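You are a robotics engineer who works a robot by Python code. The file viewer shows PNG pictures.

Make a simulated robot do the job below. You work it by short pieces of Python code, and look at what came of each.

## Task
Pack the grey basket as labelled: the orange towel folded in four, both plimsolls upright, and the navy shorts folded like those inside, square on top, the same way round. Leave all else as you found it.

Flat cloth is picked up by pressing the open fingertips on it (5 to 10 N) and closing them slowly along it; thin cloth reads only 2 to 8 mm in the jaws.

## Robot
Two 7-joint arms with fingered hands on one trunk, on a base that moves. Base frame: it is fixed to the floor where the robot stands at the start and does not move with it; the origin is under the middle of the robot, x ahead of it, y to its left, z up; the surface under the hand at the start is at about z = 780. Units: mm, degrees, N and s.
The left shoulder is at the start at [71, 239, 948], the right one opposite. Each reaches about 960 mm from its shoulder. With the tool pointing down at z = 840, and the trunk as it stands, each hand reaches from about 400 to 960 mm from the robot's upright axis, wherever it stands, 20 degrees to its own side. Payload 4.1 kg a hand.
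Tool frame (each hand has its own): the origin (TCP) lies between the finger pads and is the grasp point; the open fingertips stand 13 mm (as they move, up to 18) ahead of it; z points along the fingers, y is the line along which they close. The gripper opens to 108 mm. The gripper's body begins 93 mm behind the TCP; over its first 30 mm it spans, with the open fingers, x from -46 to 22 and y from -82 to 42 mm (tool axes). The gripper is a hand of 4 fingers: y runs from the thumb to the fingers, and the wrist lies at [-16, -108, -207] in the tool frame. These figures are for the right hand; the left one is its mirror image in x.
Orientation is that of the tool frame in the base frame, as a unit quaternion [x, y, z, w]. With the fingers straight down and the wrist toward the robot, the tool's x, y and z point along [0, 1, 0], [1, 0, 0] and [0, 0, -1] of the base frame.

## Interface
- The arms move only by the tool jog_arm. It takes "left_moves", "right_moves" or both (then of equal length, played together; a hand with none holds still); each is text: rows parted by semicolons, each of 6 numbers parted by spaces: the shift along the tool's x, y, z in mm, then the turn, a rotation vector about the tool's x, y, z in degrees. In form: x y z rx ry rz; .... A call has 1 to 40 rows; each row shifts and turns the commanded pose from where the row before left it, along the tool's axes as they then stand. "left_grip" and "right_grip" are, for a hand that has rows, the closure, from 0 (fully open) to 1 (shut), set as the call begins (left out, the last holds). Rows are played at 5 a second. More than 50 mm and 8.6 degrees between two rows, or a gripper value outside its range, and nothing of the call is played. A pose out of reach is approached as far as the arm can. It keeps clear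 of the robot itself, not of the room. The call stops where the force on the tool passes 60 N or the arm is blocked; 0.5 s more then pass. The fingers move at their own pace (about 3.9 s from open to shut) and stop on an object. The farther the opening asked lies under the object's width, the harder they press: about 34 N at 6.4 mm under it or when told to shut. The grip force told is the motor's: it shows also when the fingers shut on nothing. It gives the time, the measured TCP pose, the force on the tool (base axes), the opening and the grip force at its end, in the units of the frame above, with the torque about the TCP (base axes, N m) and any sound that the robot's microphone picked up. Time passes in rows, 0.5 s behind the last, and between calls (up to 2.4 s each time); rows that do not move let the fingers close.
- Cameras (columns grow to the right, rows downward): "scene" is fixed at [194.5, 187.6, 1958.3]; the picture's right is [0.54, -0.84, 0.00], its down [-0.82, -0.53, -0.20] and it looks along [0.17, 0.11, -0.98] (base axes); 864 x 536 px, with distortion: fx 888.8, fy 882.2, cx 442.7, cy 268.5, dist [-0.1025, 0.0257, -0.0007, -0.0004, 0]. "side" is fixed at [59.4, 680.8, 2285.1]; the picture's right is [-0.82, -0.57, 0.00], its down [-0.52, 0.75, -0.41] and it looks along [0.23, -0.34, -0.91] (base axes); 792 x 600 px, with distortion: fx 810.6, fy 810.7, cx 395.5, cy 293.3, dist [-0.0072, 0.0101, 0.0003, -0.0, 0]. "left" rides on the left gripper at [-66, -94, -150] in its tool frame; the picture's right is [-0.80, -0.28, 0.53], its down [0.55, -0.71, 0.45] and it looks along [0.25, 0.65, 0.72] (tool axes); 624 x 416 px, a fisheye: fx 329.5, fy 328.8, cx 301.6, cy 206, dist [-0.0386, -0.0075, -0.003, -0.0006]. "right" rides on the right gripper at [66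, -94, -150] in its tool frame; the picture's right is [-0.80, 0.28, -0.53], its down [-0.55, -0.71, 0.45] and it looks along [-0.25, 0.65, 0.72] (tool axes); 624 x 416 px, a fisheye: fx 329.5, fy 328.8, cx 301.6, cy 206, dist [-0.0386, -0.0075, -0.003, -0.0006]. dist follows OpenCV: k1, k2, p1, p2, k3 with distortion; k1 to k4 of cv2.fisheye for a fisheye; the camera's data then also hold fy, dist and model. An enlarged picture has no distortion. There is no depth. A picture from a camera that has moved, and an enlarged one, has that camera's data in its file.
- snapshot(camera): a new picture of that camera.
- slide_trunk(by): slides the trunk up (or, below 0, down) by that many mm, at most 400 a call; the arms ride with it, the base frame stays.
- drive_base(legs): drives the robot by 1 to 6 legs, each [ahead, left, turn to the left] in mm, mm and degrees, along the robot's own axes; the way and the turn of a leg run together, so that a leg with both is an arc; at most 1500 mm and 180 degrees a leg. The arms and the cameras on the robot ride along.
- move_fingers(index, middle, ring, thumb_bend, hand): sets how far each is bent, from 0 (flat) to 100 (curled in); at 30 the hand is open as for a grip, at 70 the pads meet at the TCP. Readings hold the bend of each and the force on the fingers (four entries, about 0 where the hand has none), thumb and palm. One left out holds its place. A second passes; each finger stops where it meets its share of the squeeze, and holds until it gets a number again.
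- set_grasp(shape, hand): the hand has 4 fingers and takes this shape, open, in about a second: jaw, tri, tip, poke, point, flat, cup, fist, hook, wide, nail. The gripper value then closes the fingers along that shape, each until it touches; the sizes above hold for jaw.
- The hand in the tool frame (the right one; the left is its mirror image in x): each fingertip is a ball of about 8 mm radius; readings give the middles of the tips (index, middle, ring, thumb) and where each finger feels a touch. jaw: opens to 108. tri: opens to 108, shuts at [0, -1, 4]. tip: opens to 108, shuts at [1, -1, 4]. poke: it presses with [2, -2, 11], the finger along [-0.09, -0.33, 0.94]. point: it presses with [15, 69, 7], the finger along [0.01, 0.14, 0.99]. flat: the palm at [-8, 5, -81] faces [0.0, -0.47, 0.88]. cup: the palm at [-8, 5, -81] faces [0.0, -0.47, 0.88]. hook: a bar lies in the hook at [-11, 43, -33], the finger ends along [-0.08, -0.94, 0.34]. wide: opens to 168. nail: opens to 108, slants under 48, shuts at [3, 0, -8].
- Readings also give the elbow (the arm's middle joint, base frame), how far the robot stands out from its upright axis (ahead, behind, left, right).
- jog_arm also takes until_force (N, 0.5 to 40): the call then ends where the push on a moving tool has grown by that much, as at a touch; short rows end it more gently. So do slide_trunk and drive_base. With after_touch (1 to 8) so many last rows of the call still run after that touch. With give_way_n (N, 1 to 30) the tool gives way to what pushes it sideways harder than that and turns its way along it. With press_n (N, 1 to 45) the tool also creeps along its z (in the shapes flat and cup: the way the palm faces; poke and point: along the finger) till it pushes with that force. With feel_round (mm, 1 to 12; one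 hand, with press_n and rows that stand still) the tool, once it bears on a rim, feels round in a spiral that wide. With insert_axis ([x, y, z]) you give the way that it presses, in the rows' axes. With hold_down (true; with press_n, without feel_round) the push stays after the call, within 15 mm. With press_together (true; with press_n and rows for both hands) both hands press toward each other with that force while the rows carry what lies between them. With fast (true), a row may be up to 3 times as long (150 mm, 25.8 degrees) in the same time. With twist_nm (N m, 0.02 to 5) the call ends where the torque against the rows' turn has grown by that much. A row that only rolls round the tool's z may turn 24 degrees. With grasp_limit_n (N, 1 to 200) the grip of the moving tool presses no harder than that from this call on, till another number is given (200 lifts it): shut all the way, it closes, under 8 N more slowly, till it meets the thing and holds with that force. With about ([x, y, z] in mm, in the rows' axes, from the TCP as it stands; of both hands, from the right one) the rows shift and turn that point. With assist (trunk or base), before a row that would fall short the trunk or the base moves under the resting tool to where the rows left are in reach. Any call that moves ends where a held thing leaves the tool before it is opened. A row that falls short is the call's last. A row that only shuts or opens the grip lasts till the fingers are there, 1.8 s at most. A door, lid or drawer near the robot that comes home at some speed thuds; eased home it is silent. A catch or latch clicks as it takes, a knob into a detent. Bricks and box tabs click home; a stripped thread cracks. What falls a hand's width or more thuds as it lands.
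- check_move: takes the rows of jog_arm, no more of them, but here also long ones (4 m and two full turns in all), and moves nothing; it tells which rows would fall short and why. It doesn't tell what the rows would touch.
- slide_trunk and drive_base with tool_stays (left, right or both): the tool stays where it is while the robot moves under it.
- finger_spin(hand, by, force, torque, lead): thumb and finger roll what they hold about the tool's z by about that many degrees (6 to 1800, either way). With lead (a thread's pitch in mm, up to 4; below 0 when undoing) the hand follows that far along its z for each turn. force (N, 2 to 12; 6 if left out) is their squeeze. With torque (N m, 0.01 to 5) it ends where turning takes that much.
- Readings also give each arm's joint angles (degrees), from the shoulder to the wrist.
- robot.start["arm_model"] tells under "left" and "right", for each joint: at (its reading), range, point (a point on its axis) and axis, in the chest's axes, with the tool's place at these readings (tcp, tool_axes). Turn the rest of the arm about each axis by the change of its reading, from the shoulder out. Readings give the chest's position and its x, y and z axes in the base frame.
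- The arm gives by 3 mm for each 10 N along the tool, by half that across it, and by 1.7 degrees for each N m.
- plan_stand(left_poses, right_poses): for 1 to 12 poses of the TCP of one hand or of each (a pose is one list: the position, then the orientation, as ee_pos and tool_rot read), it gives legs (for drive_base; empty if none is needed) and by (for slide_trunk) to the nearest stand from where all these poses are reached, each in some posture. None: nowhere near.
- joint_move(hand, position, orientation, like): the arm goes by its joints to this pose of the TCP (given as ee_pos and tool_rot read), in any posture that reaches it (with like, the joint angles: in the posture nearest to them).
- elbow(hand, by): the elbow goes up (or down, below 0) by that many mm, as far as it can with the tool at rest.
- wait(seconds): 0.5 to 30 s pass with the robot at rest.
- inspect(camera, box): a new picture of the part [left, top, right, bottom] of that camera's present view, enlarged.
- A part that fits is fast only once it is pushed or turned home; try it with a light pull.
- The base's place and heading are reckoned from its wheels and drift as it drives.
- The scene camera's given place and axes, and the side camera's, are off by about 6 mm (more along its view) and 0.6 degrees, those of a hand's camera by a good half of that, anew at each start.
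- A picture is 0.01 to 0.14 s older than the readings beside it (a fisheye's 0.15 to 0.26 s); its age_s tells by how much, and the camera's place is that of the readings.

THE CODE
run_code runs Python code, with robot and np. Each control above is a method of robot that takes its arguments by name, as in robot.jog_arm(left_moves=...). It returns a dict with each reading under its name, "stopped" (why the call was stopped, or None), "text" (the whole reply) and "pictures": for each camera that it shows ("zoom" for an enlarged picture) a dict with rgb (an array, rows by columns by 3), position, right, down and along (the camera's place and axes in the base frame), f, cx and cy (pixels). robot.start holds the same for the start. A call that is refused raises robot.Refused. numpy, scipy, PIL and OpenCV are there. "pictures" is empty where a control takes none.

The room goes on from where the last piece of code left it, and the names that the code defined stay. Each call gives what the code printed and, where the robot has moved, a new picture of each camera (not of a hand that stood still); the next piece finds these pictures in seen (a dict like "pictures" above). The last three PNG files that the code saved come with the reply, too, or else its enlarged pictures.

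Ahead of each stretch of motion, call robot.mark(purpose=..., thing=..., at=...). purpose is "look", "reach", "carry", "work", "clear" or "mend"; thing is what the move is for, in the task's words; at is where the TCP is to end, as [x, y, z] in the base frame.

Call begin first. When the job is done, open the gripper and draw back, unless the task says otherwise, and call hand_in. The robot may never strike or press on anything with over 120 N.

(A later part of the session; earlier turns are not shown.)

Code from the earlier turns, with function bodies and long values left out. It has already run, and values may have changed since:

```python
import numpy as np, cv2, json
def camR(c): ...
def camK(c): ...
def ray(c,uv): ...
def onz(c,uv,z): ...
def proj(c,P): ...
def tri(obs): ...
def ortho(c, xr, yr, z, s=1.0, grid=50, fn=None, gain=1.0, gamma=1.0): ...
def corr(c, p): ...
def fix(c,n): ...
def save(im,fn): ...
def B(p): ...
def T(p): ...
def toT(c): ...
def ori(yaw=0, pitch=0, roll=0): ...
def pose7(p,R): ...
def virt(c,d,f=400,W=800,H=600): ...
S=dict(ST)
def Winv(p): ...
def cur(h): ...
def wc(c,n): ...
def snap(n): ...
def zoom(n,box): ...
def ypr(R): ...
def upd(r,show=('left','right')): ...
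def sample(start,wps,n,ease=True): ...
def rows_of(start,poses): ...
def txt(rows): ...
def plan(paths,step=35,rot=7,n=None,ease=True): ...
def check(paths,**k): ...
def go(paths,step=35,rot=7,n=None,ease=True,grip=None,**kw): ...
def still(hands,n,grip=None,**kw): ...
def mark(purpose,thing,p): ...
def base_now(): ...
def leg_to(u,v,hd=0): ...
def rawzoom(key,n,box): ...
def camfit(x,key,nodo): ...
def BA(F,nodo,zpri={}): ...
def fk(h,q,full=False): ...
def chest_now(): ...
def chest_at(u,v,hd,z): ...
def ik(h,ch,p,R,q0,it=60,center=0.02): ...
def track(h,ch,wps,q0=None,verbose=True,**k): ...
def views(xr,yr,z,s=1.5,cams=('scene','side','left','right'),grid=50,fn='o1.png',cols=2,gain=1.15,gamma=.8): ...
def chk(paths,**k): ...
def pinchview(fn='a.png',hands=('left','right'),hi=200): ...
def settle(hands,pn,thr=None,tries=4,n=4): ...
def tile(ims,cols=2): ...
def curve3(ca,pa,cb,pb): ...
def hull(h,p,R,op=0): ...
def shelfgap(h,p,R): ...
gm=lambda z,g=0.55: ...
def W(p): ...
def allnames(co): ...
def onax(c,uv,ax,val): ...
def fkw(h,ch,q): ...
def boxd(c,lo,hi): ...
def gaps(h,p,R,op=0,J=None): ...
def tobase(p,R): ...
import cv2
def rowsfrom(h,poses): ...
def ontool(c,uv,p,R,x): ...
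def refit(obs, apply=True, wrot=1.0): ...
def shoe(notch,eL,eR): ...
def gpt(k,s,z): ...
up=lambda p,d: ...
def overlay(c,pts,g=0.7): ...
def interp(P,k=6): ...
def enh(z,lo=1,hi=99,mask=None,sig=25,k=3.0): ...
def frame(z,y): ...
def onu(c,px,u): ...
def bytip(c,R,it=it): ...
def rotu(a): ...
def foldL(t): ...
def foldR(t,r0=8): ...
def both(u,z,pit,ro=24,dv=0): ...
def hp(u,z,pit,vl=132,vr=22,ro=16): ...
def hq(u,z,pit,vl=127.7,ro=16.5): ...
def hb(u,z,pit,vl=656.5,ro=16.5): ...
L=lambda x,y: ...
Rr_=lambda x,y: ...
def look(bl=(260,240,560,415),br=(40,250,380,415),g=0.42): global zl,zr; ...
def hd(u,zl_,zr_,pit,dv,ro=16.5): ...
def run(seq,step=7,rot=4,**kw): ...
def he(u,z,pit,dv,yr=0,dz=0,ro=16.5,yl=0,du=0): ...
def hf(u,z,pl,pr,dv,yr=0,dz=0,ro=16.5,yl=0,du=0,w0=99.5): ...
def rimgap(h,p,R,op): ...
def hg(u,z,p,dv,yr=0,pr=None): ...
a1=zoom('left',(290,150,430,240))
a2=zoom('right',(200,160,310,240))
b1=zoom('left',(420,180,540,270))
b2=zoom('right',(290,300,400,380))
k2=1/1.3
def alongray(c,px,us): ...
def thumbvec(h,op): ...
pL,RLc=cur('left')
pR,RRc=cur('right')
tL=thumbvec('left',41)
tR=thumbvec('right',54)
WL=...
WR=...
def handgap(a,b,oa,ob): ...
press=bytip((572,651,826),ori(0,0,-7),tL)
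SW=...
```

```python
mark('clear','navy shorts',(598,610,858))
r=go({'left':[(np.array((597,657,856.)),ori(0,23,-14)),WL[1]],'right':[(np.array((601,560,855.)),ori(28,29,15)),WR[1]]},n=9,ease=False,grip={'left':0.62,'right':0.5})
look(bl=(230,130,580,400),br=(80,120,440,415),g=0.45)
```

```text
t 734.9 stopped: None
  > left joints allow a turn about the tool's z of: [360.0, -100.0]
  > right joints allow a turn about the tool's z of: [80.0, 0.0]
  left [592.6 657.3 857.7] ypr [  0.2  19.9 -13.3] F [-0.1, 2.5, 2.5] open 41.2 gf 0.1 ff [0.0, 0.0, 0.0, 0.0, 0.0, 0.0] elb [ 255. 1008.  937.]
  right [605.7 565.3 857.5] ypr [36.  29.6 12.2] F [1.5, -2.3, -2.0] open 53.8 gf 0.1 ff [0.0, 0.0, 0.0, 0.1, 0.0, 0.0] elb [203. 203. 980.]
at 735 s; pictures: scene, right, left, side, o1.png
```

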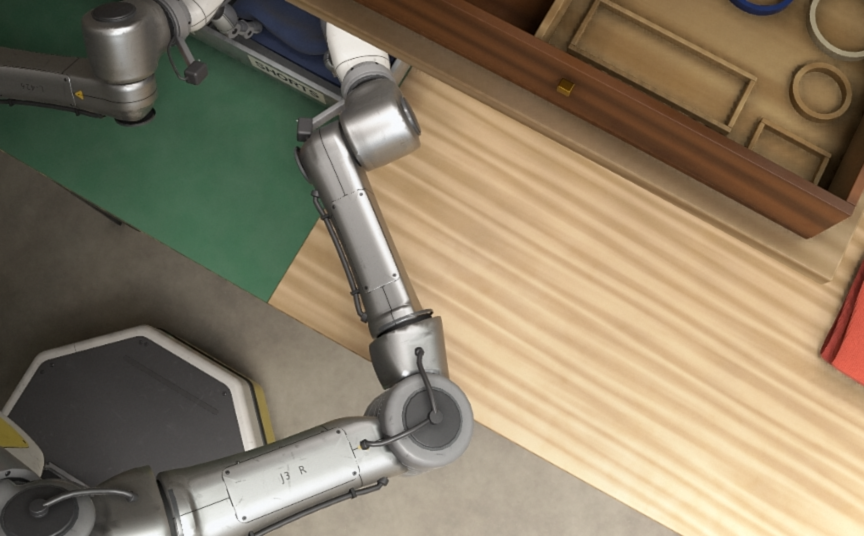

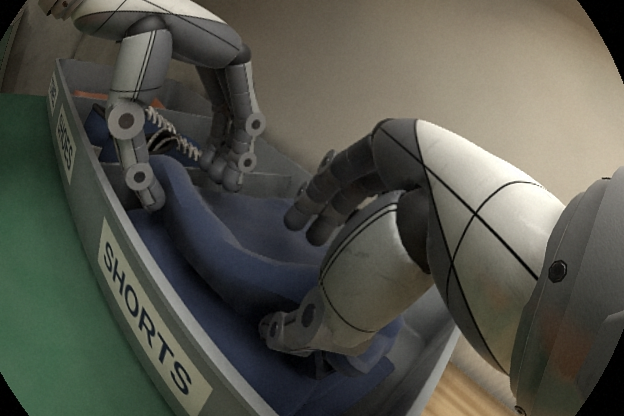

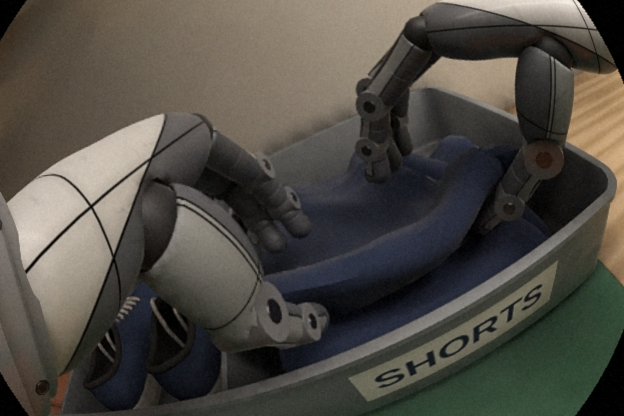

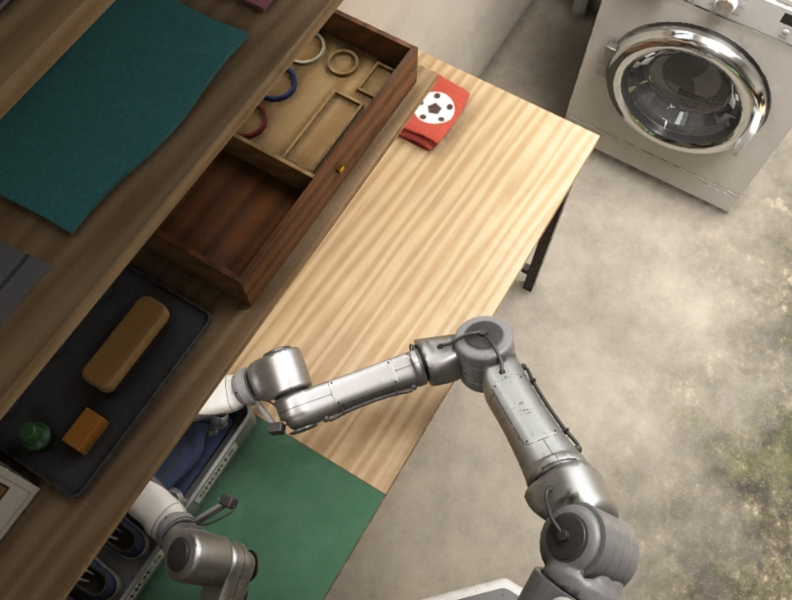

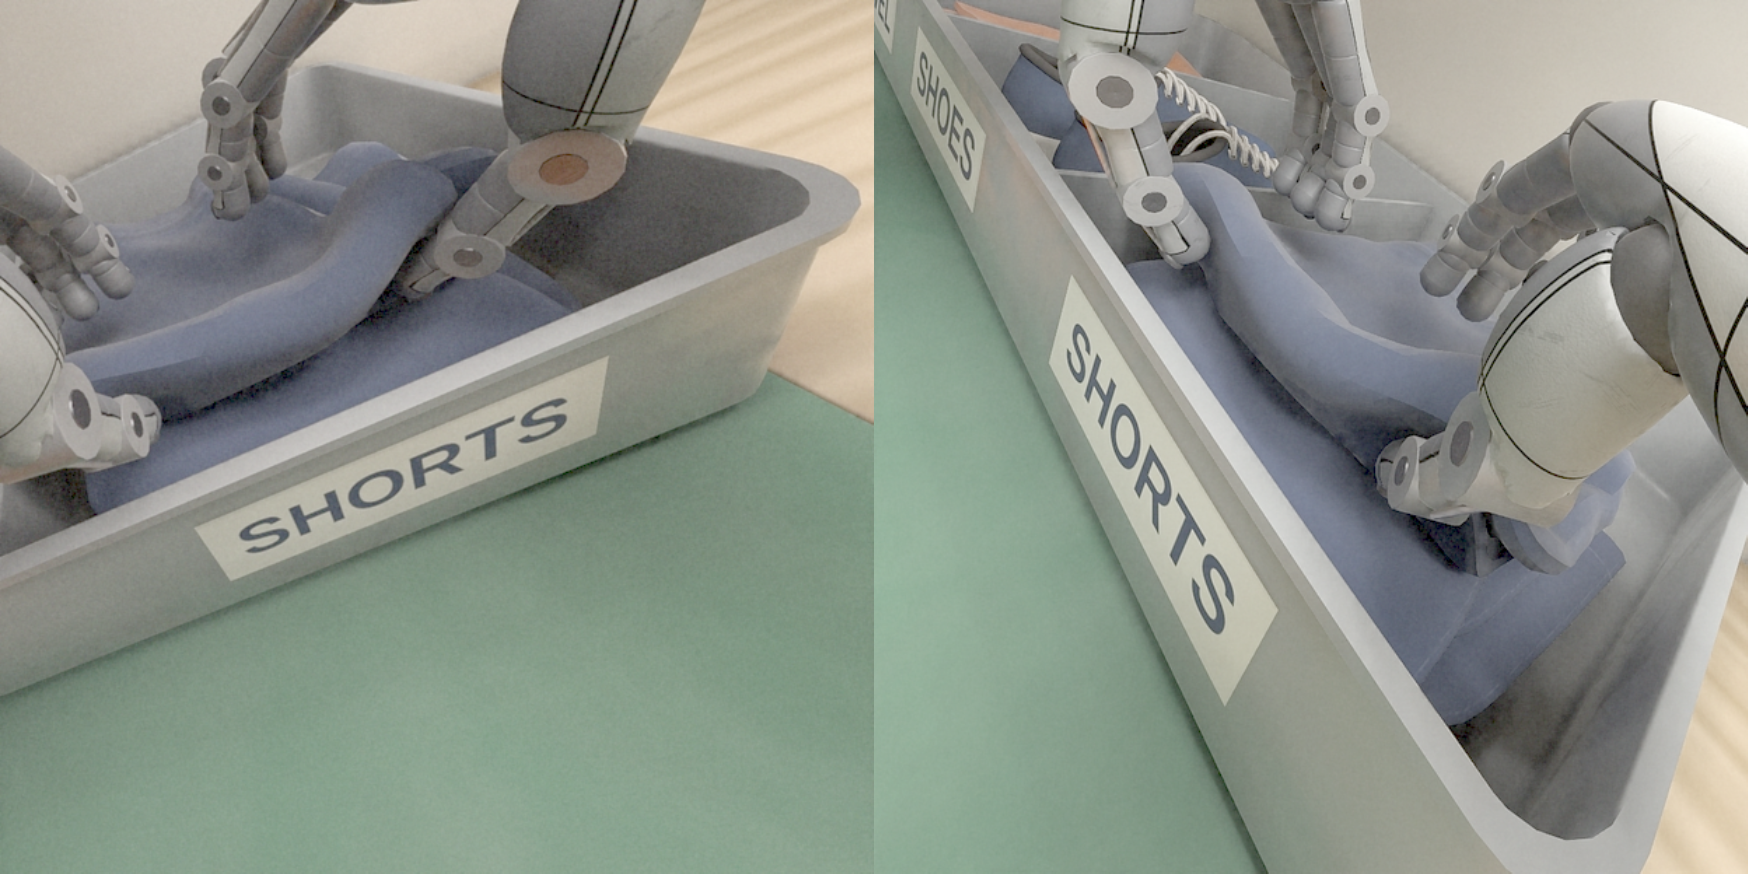

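```python
mark('mend','navy shorts (hooked hem corner)',WR[-1][0])
r=go({'left':WL[2:],'right':WR[2:]},step=8,rot=5)
cl=snap('left'); cr=snap('right')
look(bl=(200,130,580,400),br=(80,120,460,415),g=0.45)
```

```text
t 738.6 stopped: None
  > left joints allow a turn about the tool's z of: [110.0, -90.0]
  > right joints allow a turn about the tool's z of: [20.0, -60.0]
  left [601.1 650.2 871.5] ypr [-0.2  0.2 -6.9] F [-0.9, 2.5, 1.1] open 41.2 gf 0.0 ff [0.1, 0.1, 0.1, 0.0, 0.0, 0.0] elb [296. 964. 996.]
  right [596.3 574.2 849.6] ypr [78.  34.2 -3.2] F [-1.0, -2.8, -1.6] open 54.3 gf 0.0 ff [0.0, 0.1, 0.0, 0.0, 0.0, 0.0] elb [238. 240. 991.]
at 739 s; pictures: scene, right, left, side, o1.png
```

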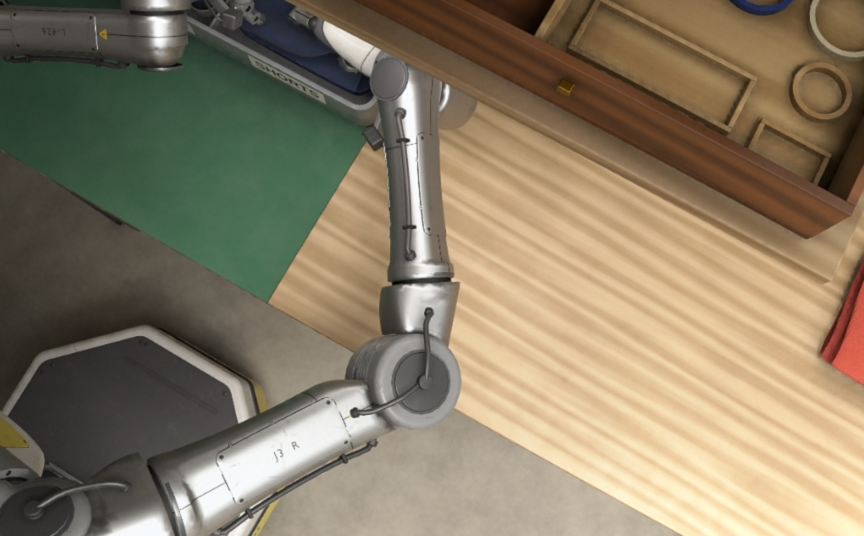

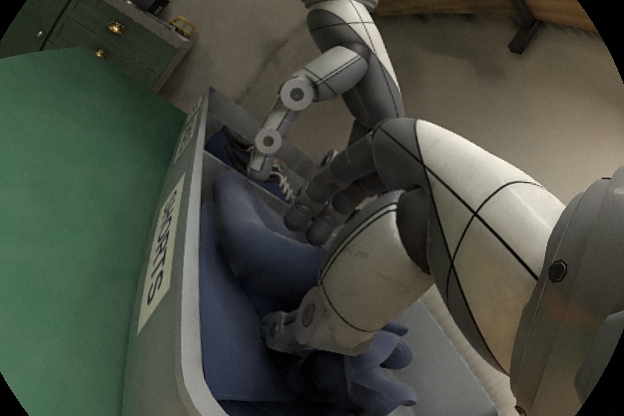

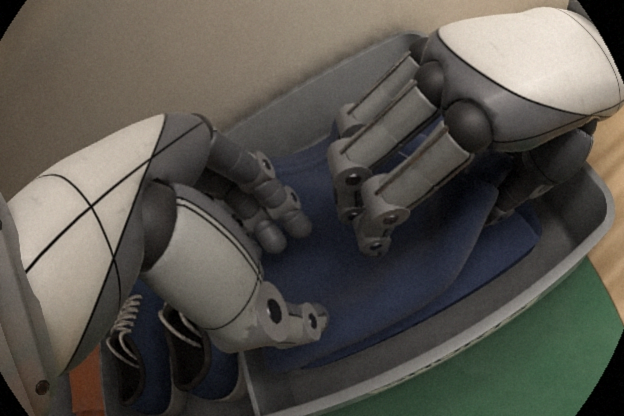

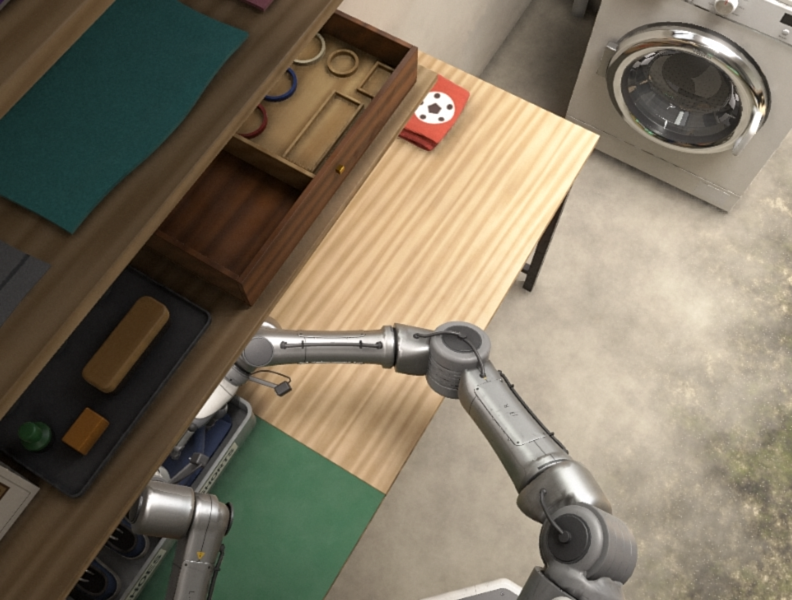

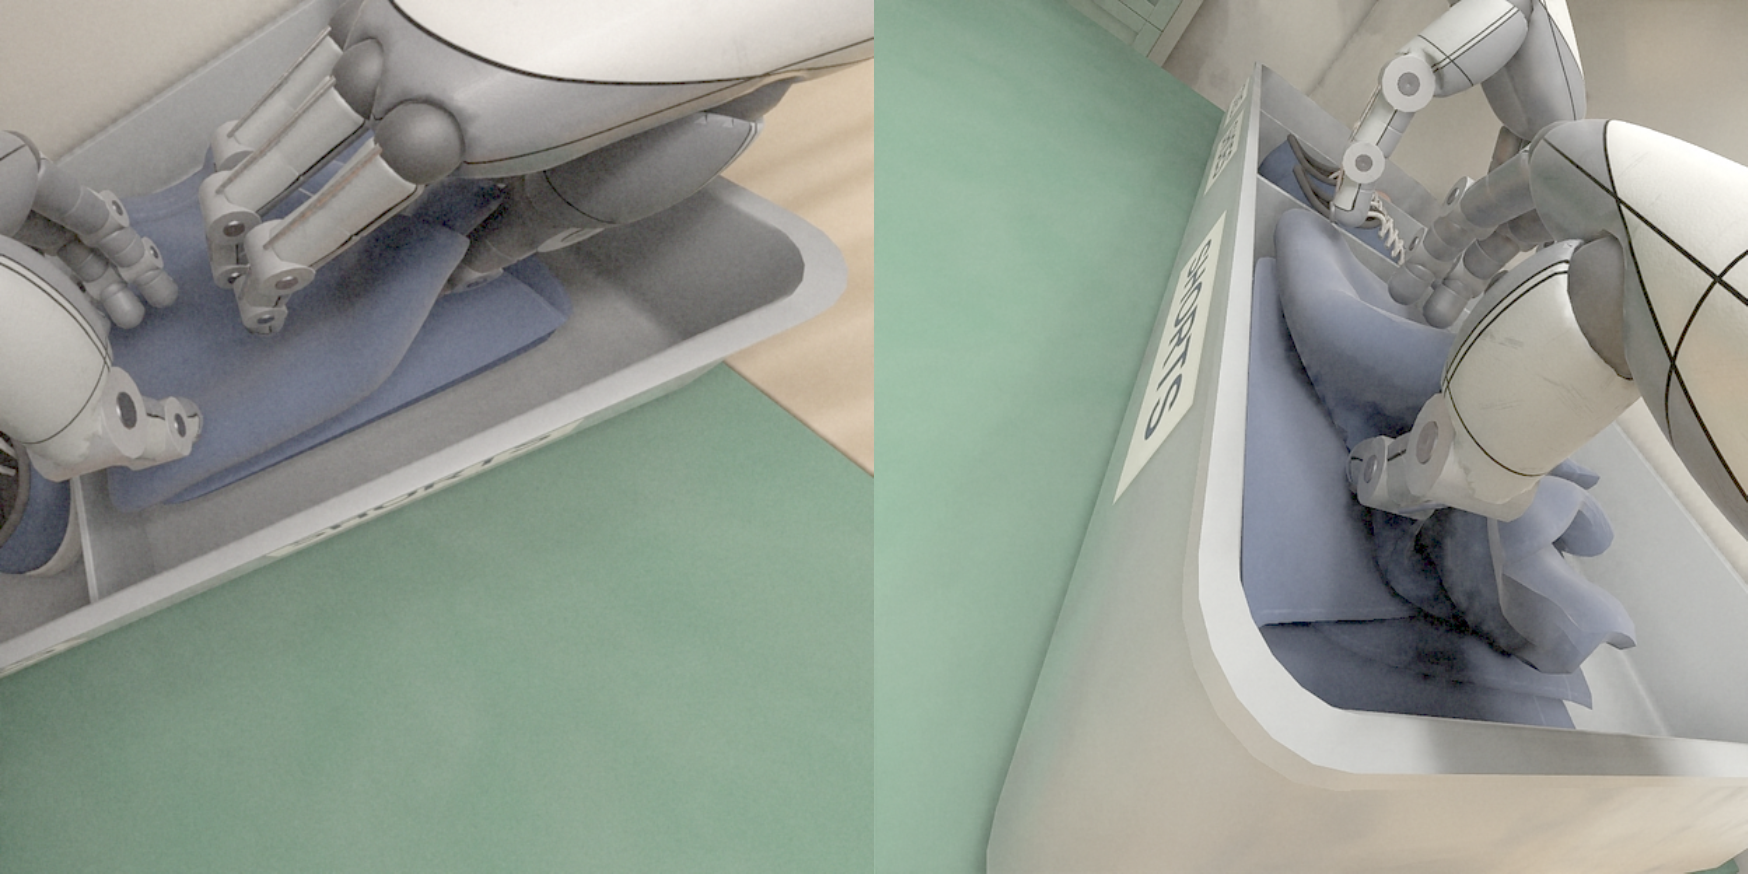

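```python
a1=zoom('left',(420,130,560,270)); a2=zoom('right',(250,290,430,415))
b1=zoom('side',(170,390,260,480)); b2=zoom('scene',(280,10,400,110))
save(tile([cv2.resize(gm(a1,0.42),None,fx=1.3,fy=1.3),cv2.resize(gm(a2,0.4),None,fx=1.3,fy=1.3),gm(b1,0.45),gm(b2,0.45)]),'o1.png')
```

```text
at 739 s; pictures: o1.png
```

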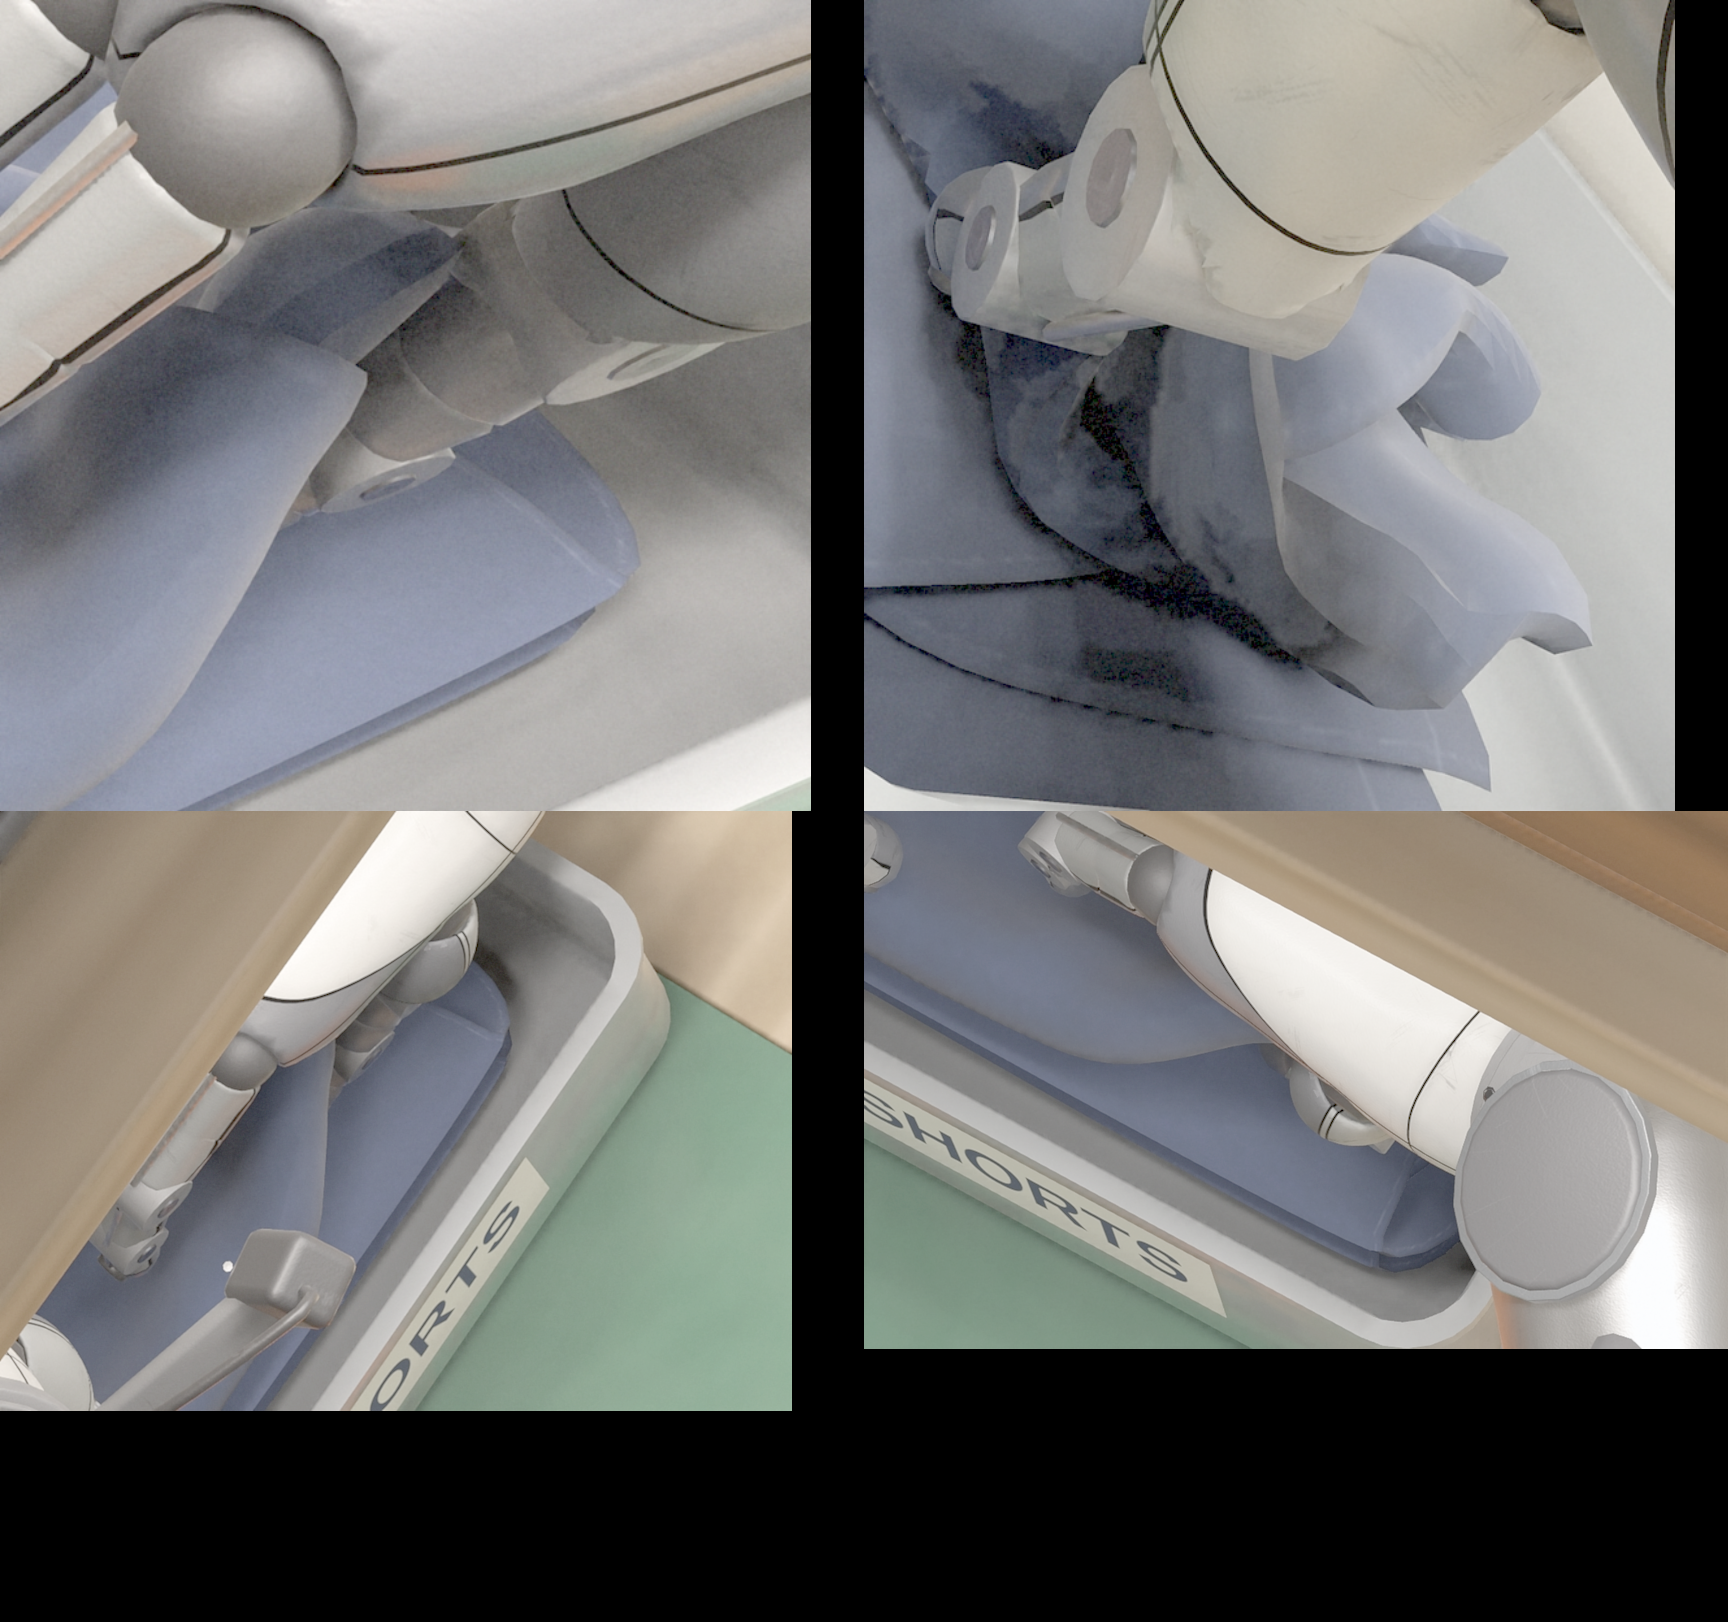

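```python
WR2=[bytip((580,545,828),ori(70,32,0),tR),bytip((567,540,830),ori(58,27,4),tR),bytip((558,530,836),ori(50,20,6),tR),bytip((550,518,848),ori(46,14,7),tR),bytip((545,508,868),ori(44,10,8),tR),bytip((548,510,895),ori(42,8,8),tR)]
for b in WR2: print(b[0].round(),rimgap('right',*b,54))
pL,RLc=cur('left'); print([np.round(handgap((pL,RLc),b,41,54)).tolist() for b in WR2])
chk({'right':WR2},step=7,rot=5)
```

```text
[589. 572. 849.] {'front': (26, 7), 'right': (21, 7), 'div': (102, 0), 'far': (145, 4)}
[582. 566. 849.] {'front': (10, 7), 'right': (21, 7), 'div': (108, 0), 'far': (145, 4)}
[578. 555. 851.] {'front': (7, 7), 'right': (19, 7), 'div': (119, 0), 'far': (144, 4)}
[573. 543. 860.] {'front': (10, 2), 'right': (22, 7), 'div': (132, 0), 'far': (145, 4)}
[569. 532. 877.] {'front': (8, 2), 'right': (31, 2), 'div': (146, 0), 'far': (146, 4)}
[573. 534. 903.] {'front': (31, 2), 'right': (46, 2), 'div': (153, 0), 'far': (141, 4)}
[[30.0, 2.0, 0.0], [37.0, 2.0, 0.0], [47.0, 0.0, 0.0], [59.0, 2.0, 0.0], [65.0, 5.0, 3.0], [57.0, 5.0, 3.0]]
33 rows: ['every row is in reach']
at 739 s; pictures: scene, side
```

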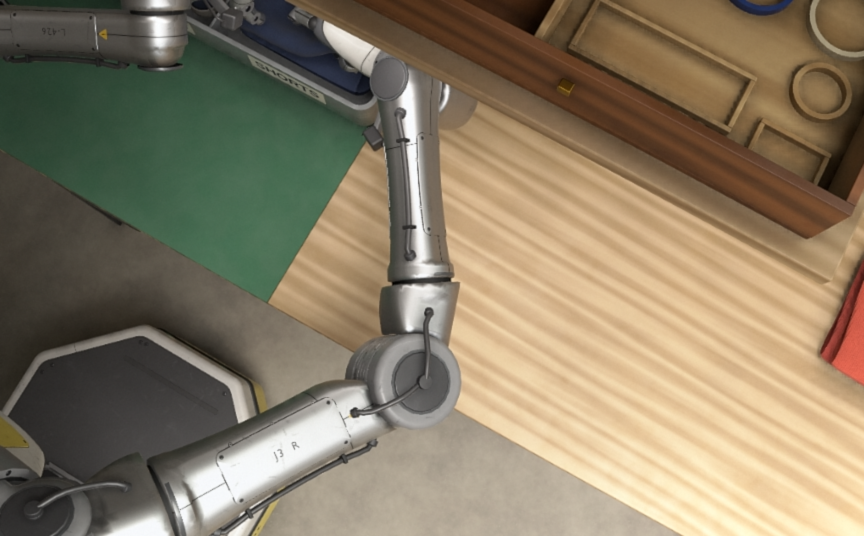

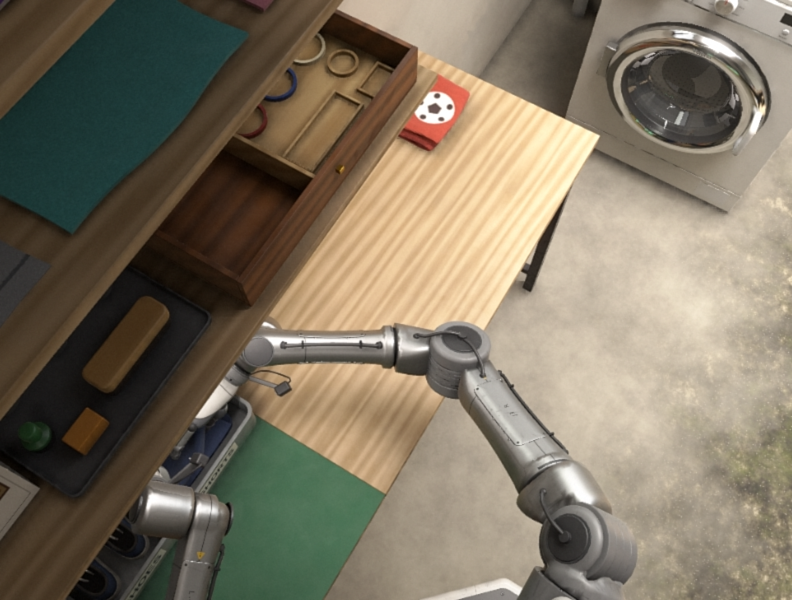

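```python
print(cur('left')); print(cur('right'))
for w in WR2: print(np.round(w[0],1), np.round(w[1],2).tolist() if not hasattr(w[1],'as_quat') else w[1].as_quat())
```

```text
(array([601.1, 650.2, 871.5]), array([[ 0. ,  1. ,  0. ],
       [ 1. , -0. , -0.1],
       [-0.1,  0. , -1. ]]))
(array([596.3, 574.2, 849.6]), array([[-1. ,  0.2,  0.2],
       [ 0.2,  0.8,  0.5],
       [-0. ,  0.6, -0.8]]))
[588.8 572.1 849.4] [[-0.94, 0.29, 0.18], [0.34, 0.8, 0.5], [0.0, 0.53, -0.85]]
[582.4 566.1 848.8] [[-0.86, 0.47, 0.18], [0.5, 0.76, 0.42], [0.06, 0.45, -0.89]]
[578.2 555.2 851. ] [[-0.78, 0.6, 0.14], [0.61, 0.72, 0.33], [0.1, 0.34, -0.93]]
[573.  542.7 859.6] [[-0.73, 0.67, 0.08], [0.67, 0.7, 0.26], [0.12, 0.24, -0.96]]
[569.4 532.3 877.2] [[-0.71, 0.71, 0.03], [0.7, 0.68, 0.22], [0.14, 0.17, -0.98]]
[573.4 533.7 903. ] [[-0.68, 0.74, 0.01], [0.72, 0.66, 0.2], [0.14, 0.14, -0.98]]
at 739 s; pictures: none, as the robot has not moved
```

```python
a=snap('left'); b=snap('right')
save(tile([cv2.resize(gm(a,0.5),None,fx=1.5,fy=1.5),cv2.resize(gm(b,0.5),None,fx=1.5,fy=1.5)]),'o0.png')
look()
```

```text
at 739 s; pictures: o0.png, o1.png
```

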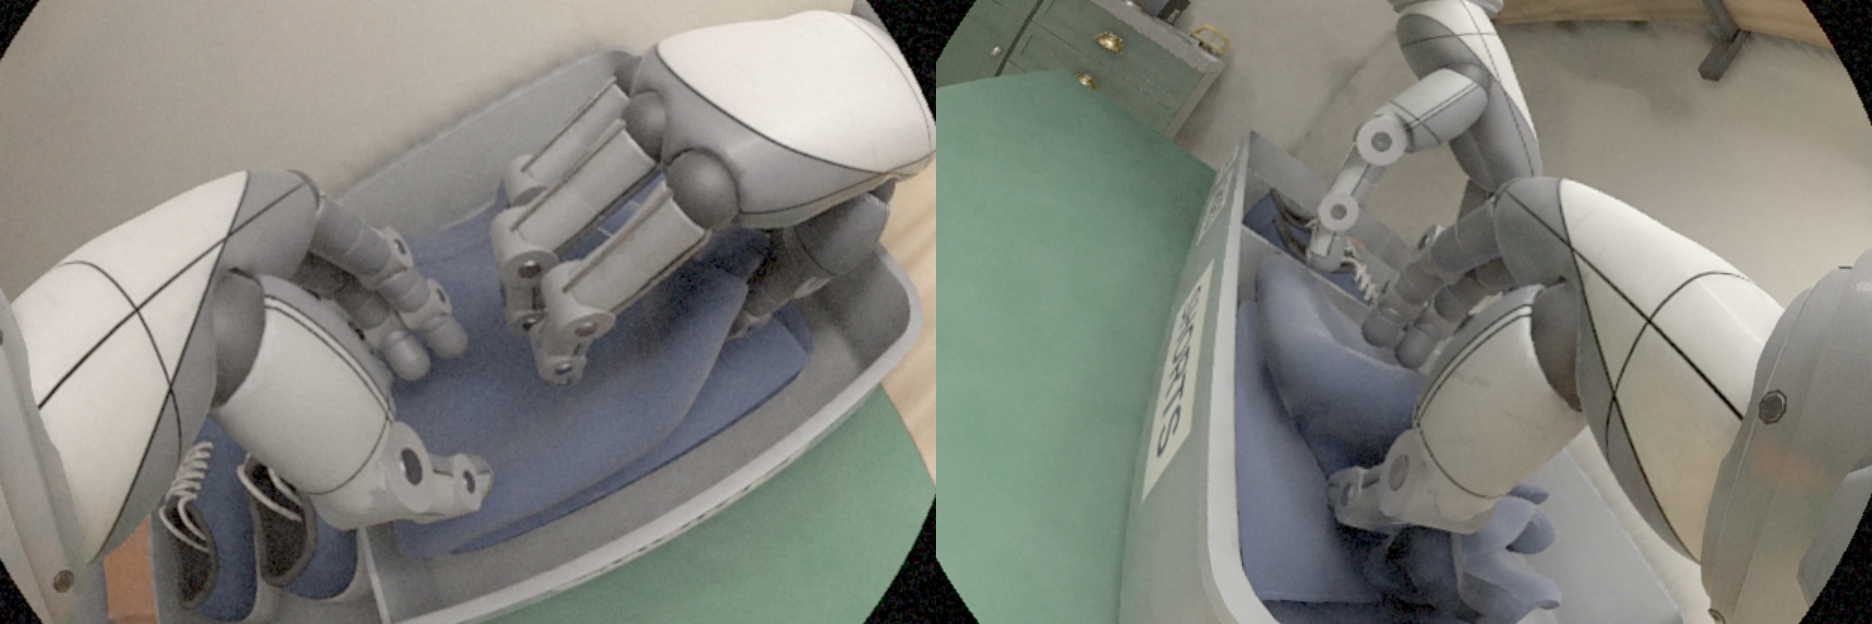

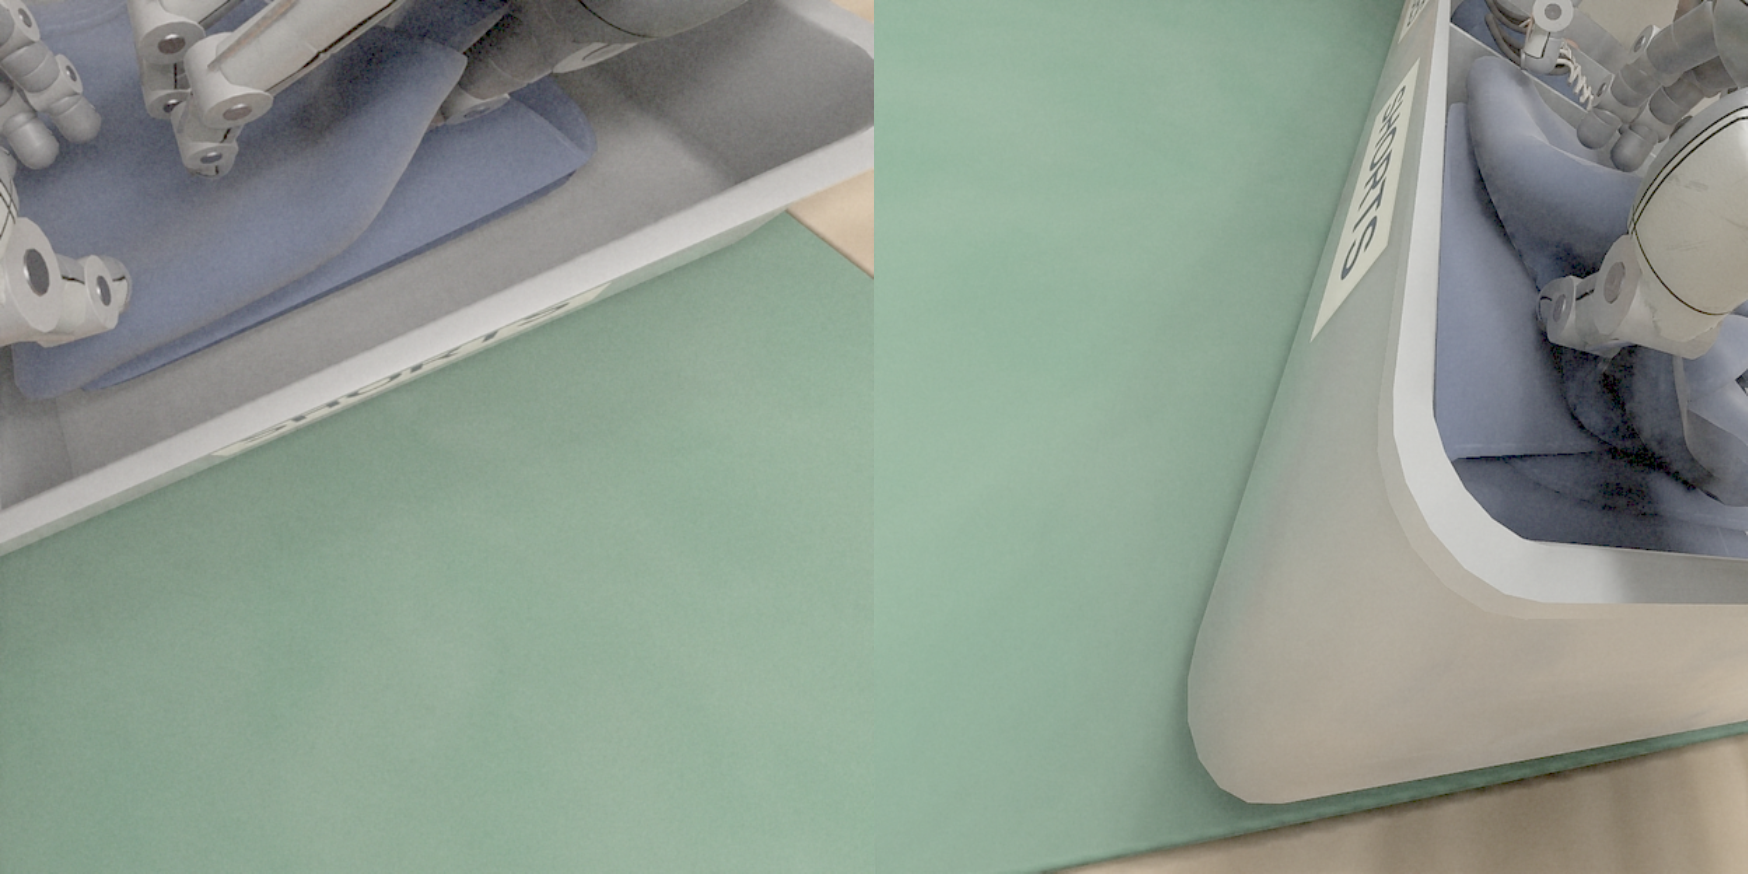

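```python
mark('clear','navy shorts',WR2[-1][0])
go({'right':WR2[:4]},step=8,rot=5)
look(bl=(230,130,600,400),br=(170,140,470,415),g=0.5)
```

```text
t 741.0 stopped: None
  > right joints allow a turn about the tool's z of: [90.0, 0.0]
  right [572.7 542.  860.2] ypr [45.8 13.9  7.2] F [1.3, -4.1, -1.3] open 54.3 gf 0.0 ff [0.0, 0.1, 0.0, 0.0, 0.1, 0.1] elb [ 229.  186. 1091.]
at 741 s; pictures: scene, right, side, o1.png
```

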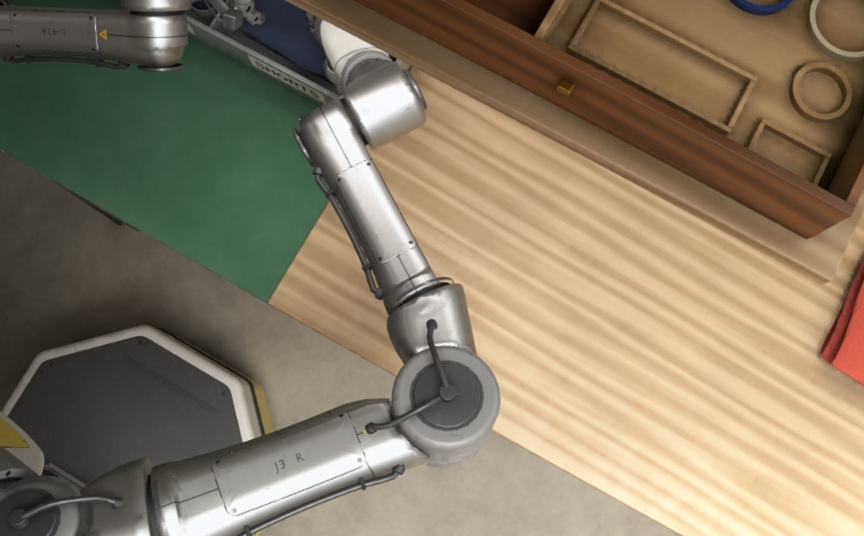

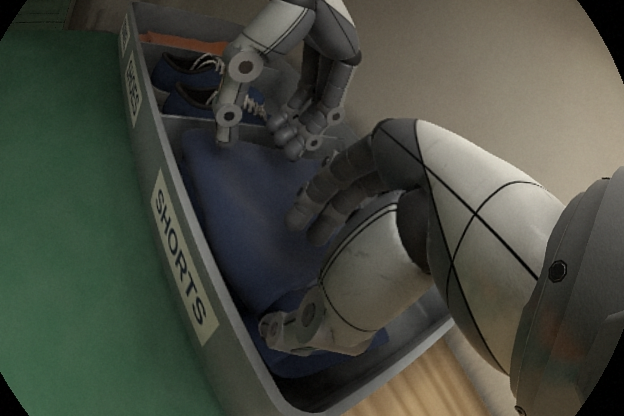

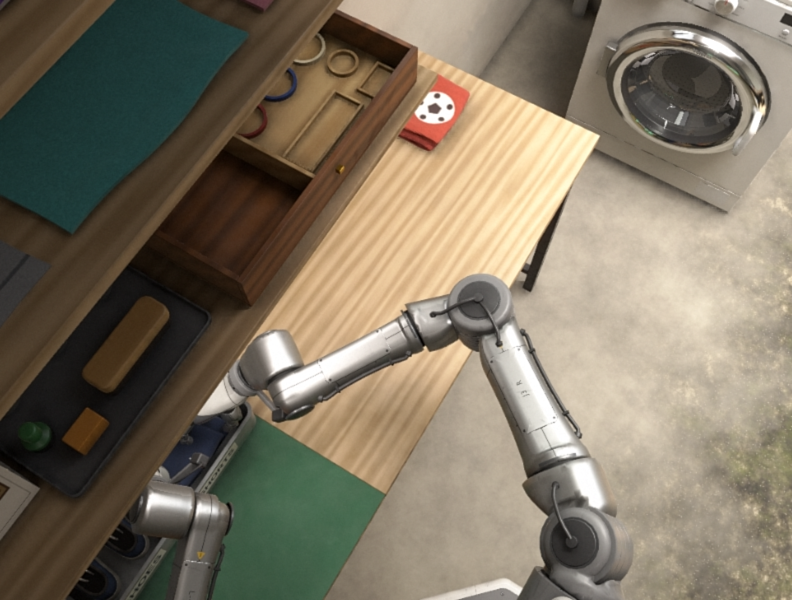

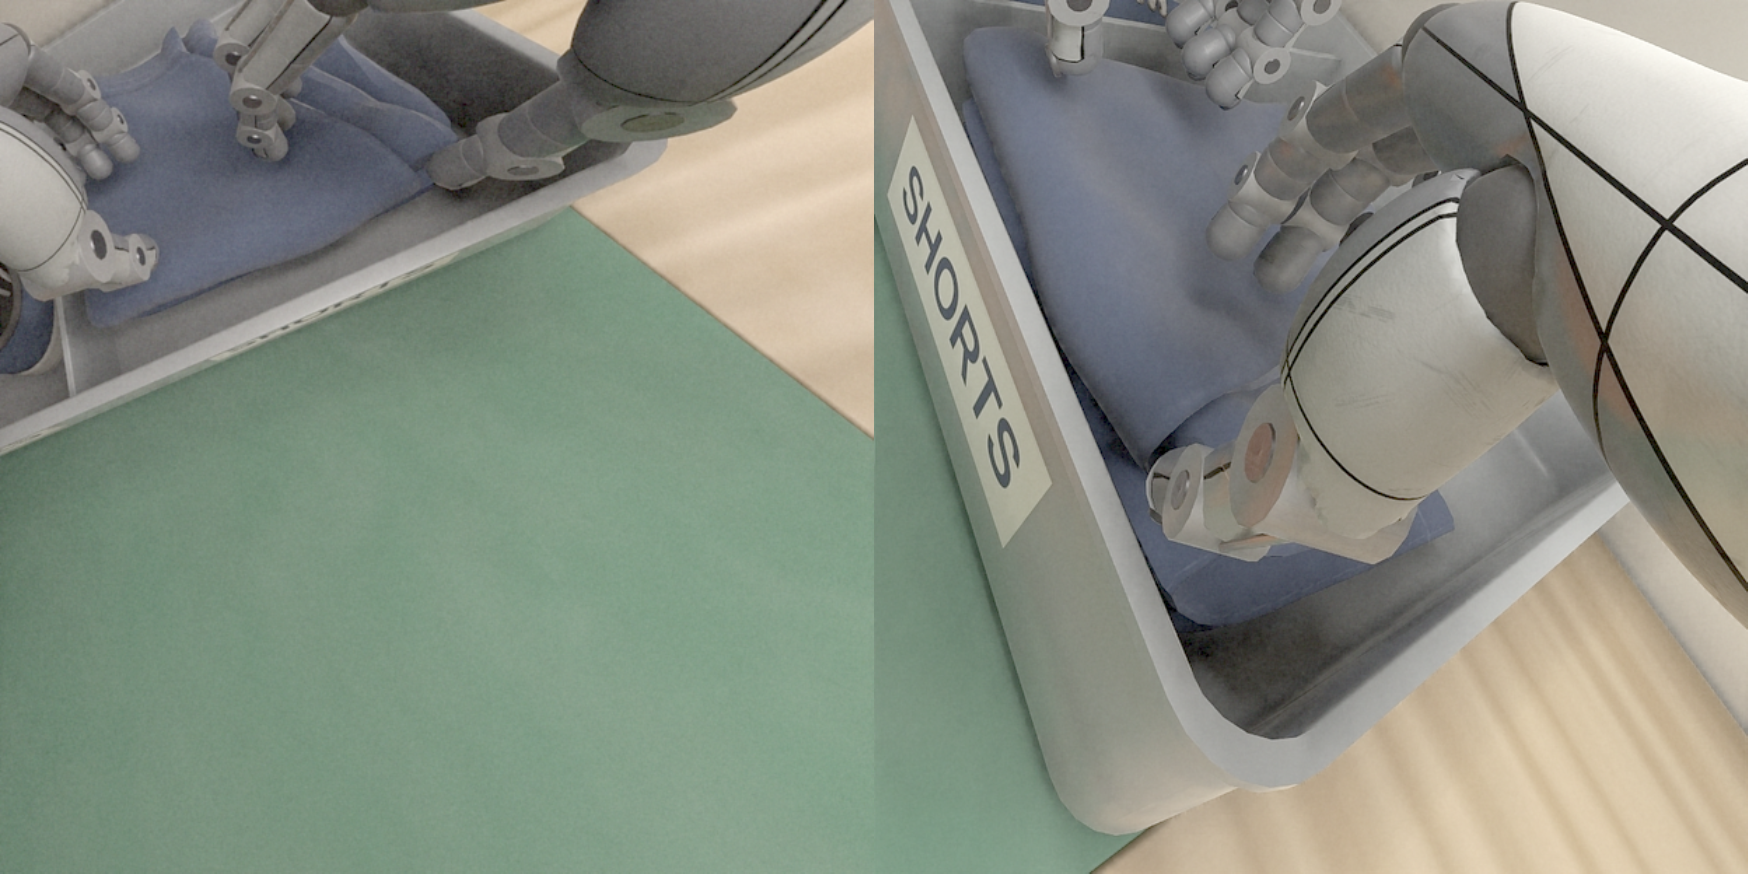

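```python
go({'right':WR2[4:]},step=10,rot=5)
look(bl=(200,90,500,330),br=(170,140,470,415),g=0.5)
```

```text
t 742.5 stopped: None
  > right joints allow a turn about the tool's z of: [170.0, -100.0]
  right [573.7 534.4 902.8] ypr [42.5  8.   7.9] F [1.3, -3.2, -2.5] open 54.3 gf 0.0 ff [0.0, 0.0, 0.1, 0.0, 0.1, 0.1] elb [ 237.  190. 1125.]
at 743 s; pictures: scene, right, side, o1.png
```

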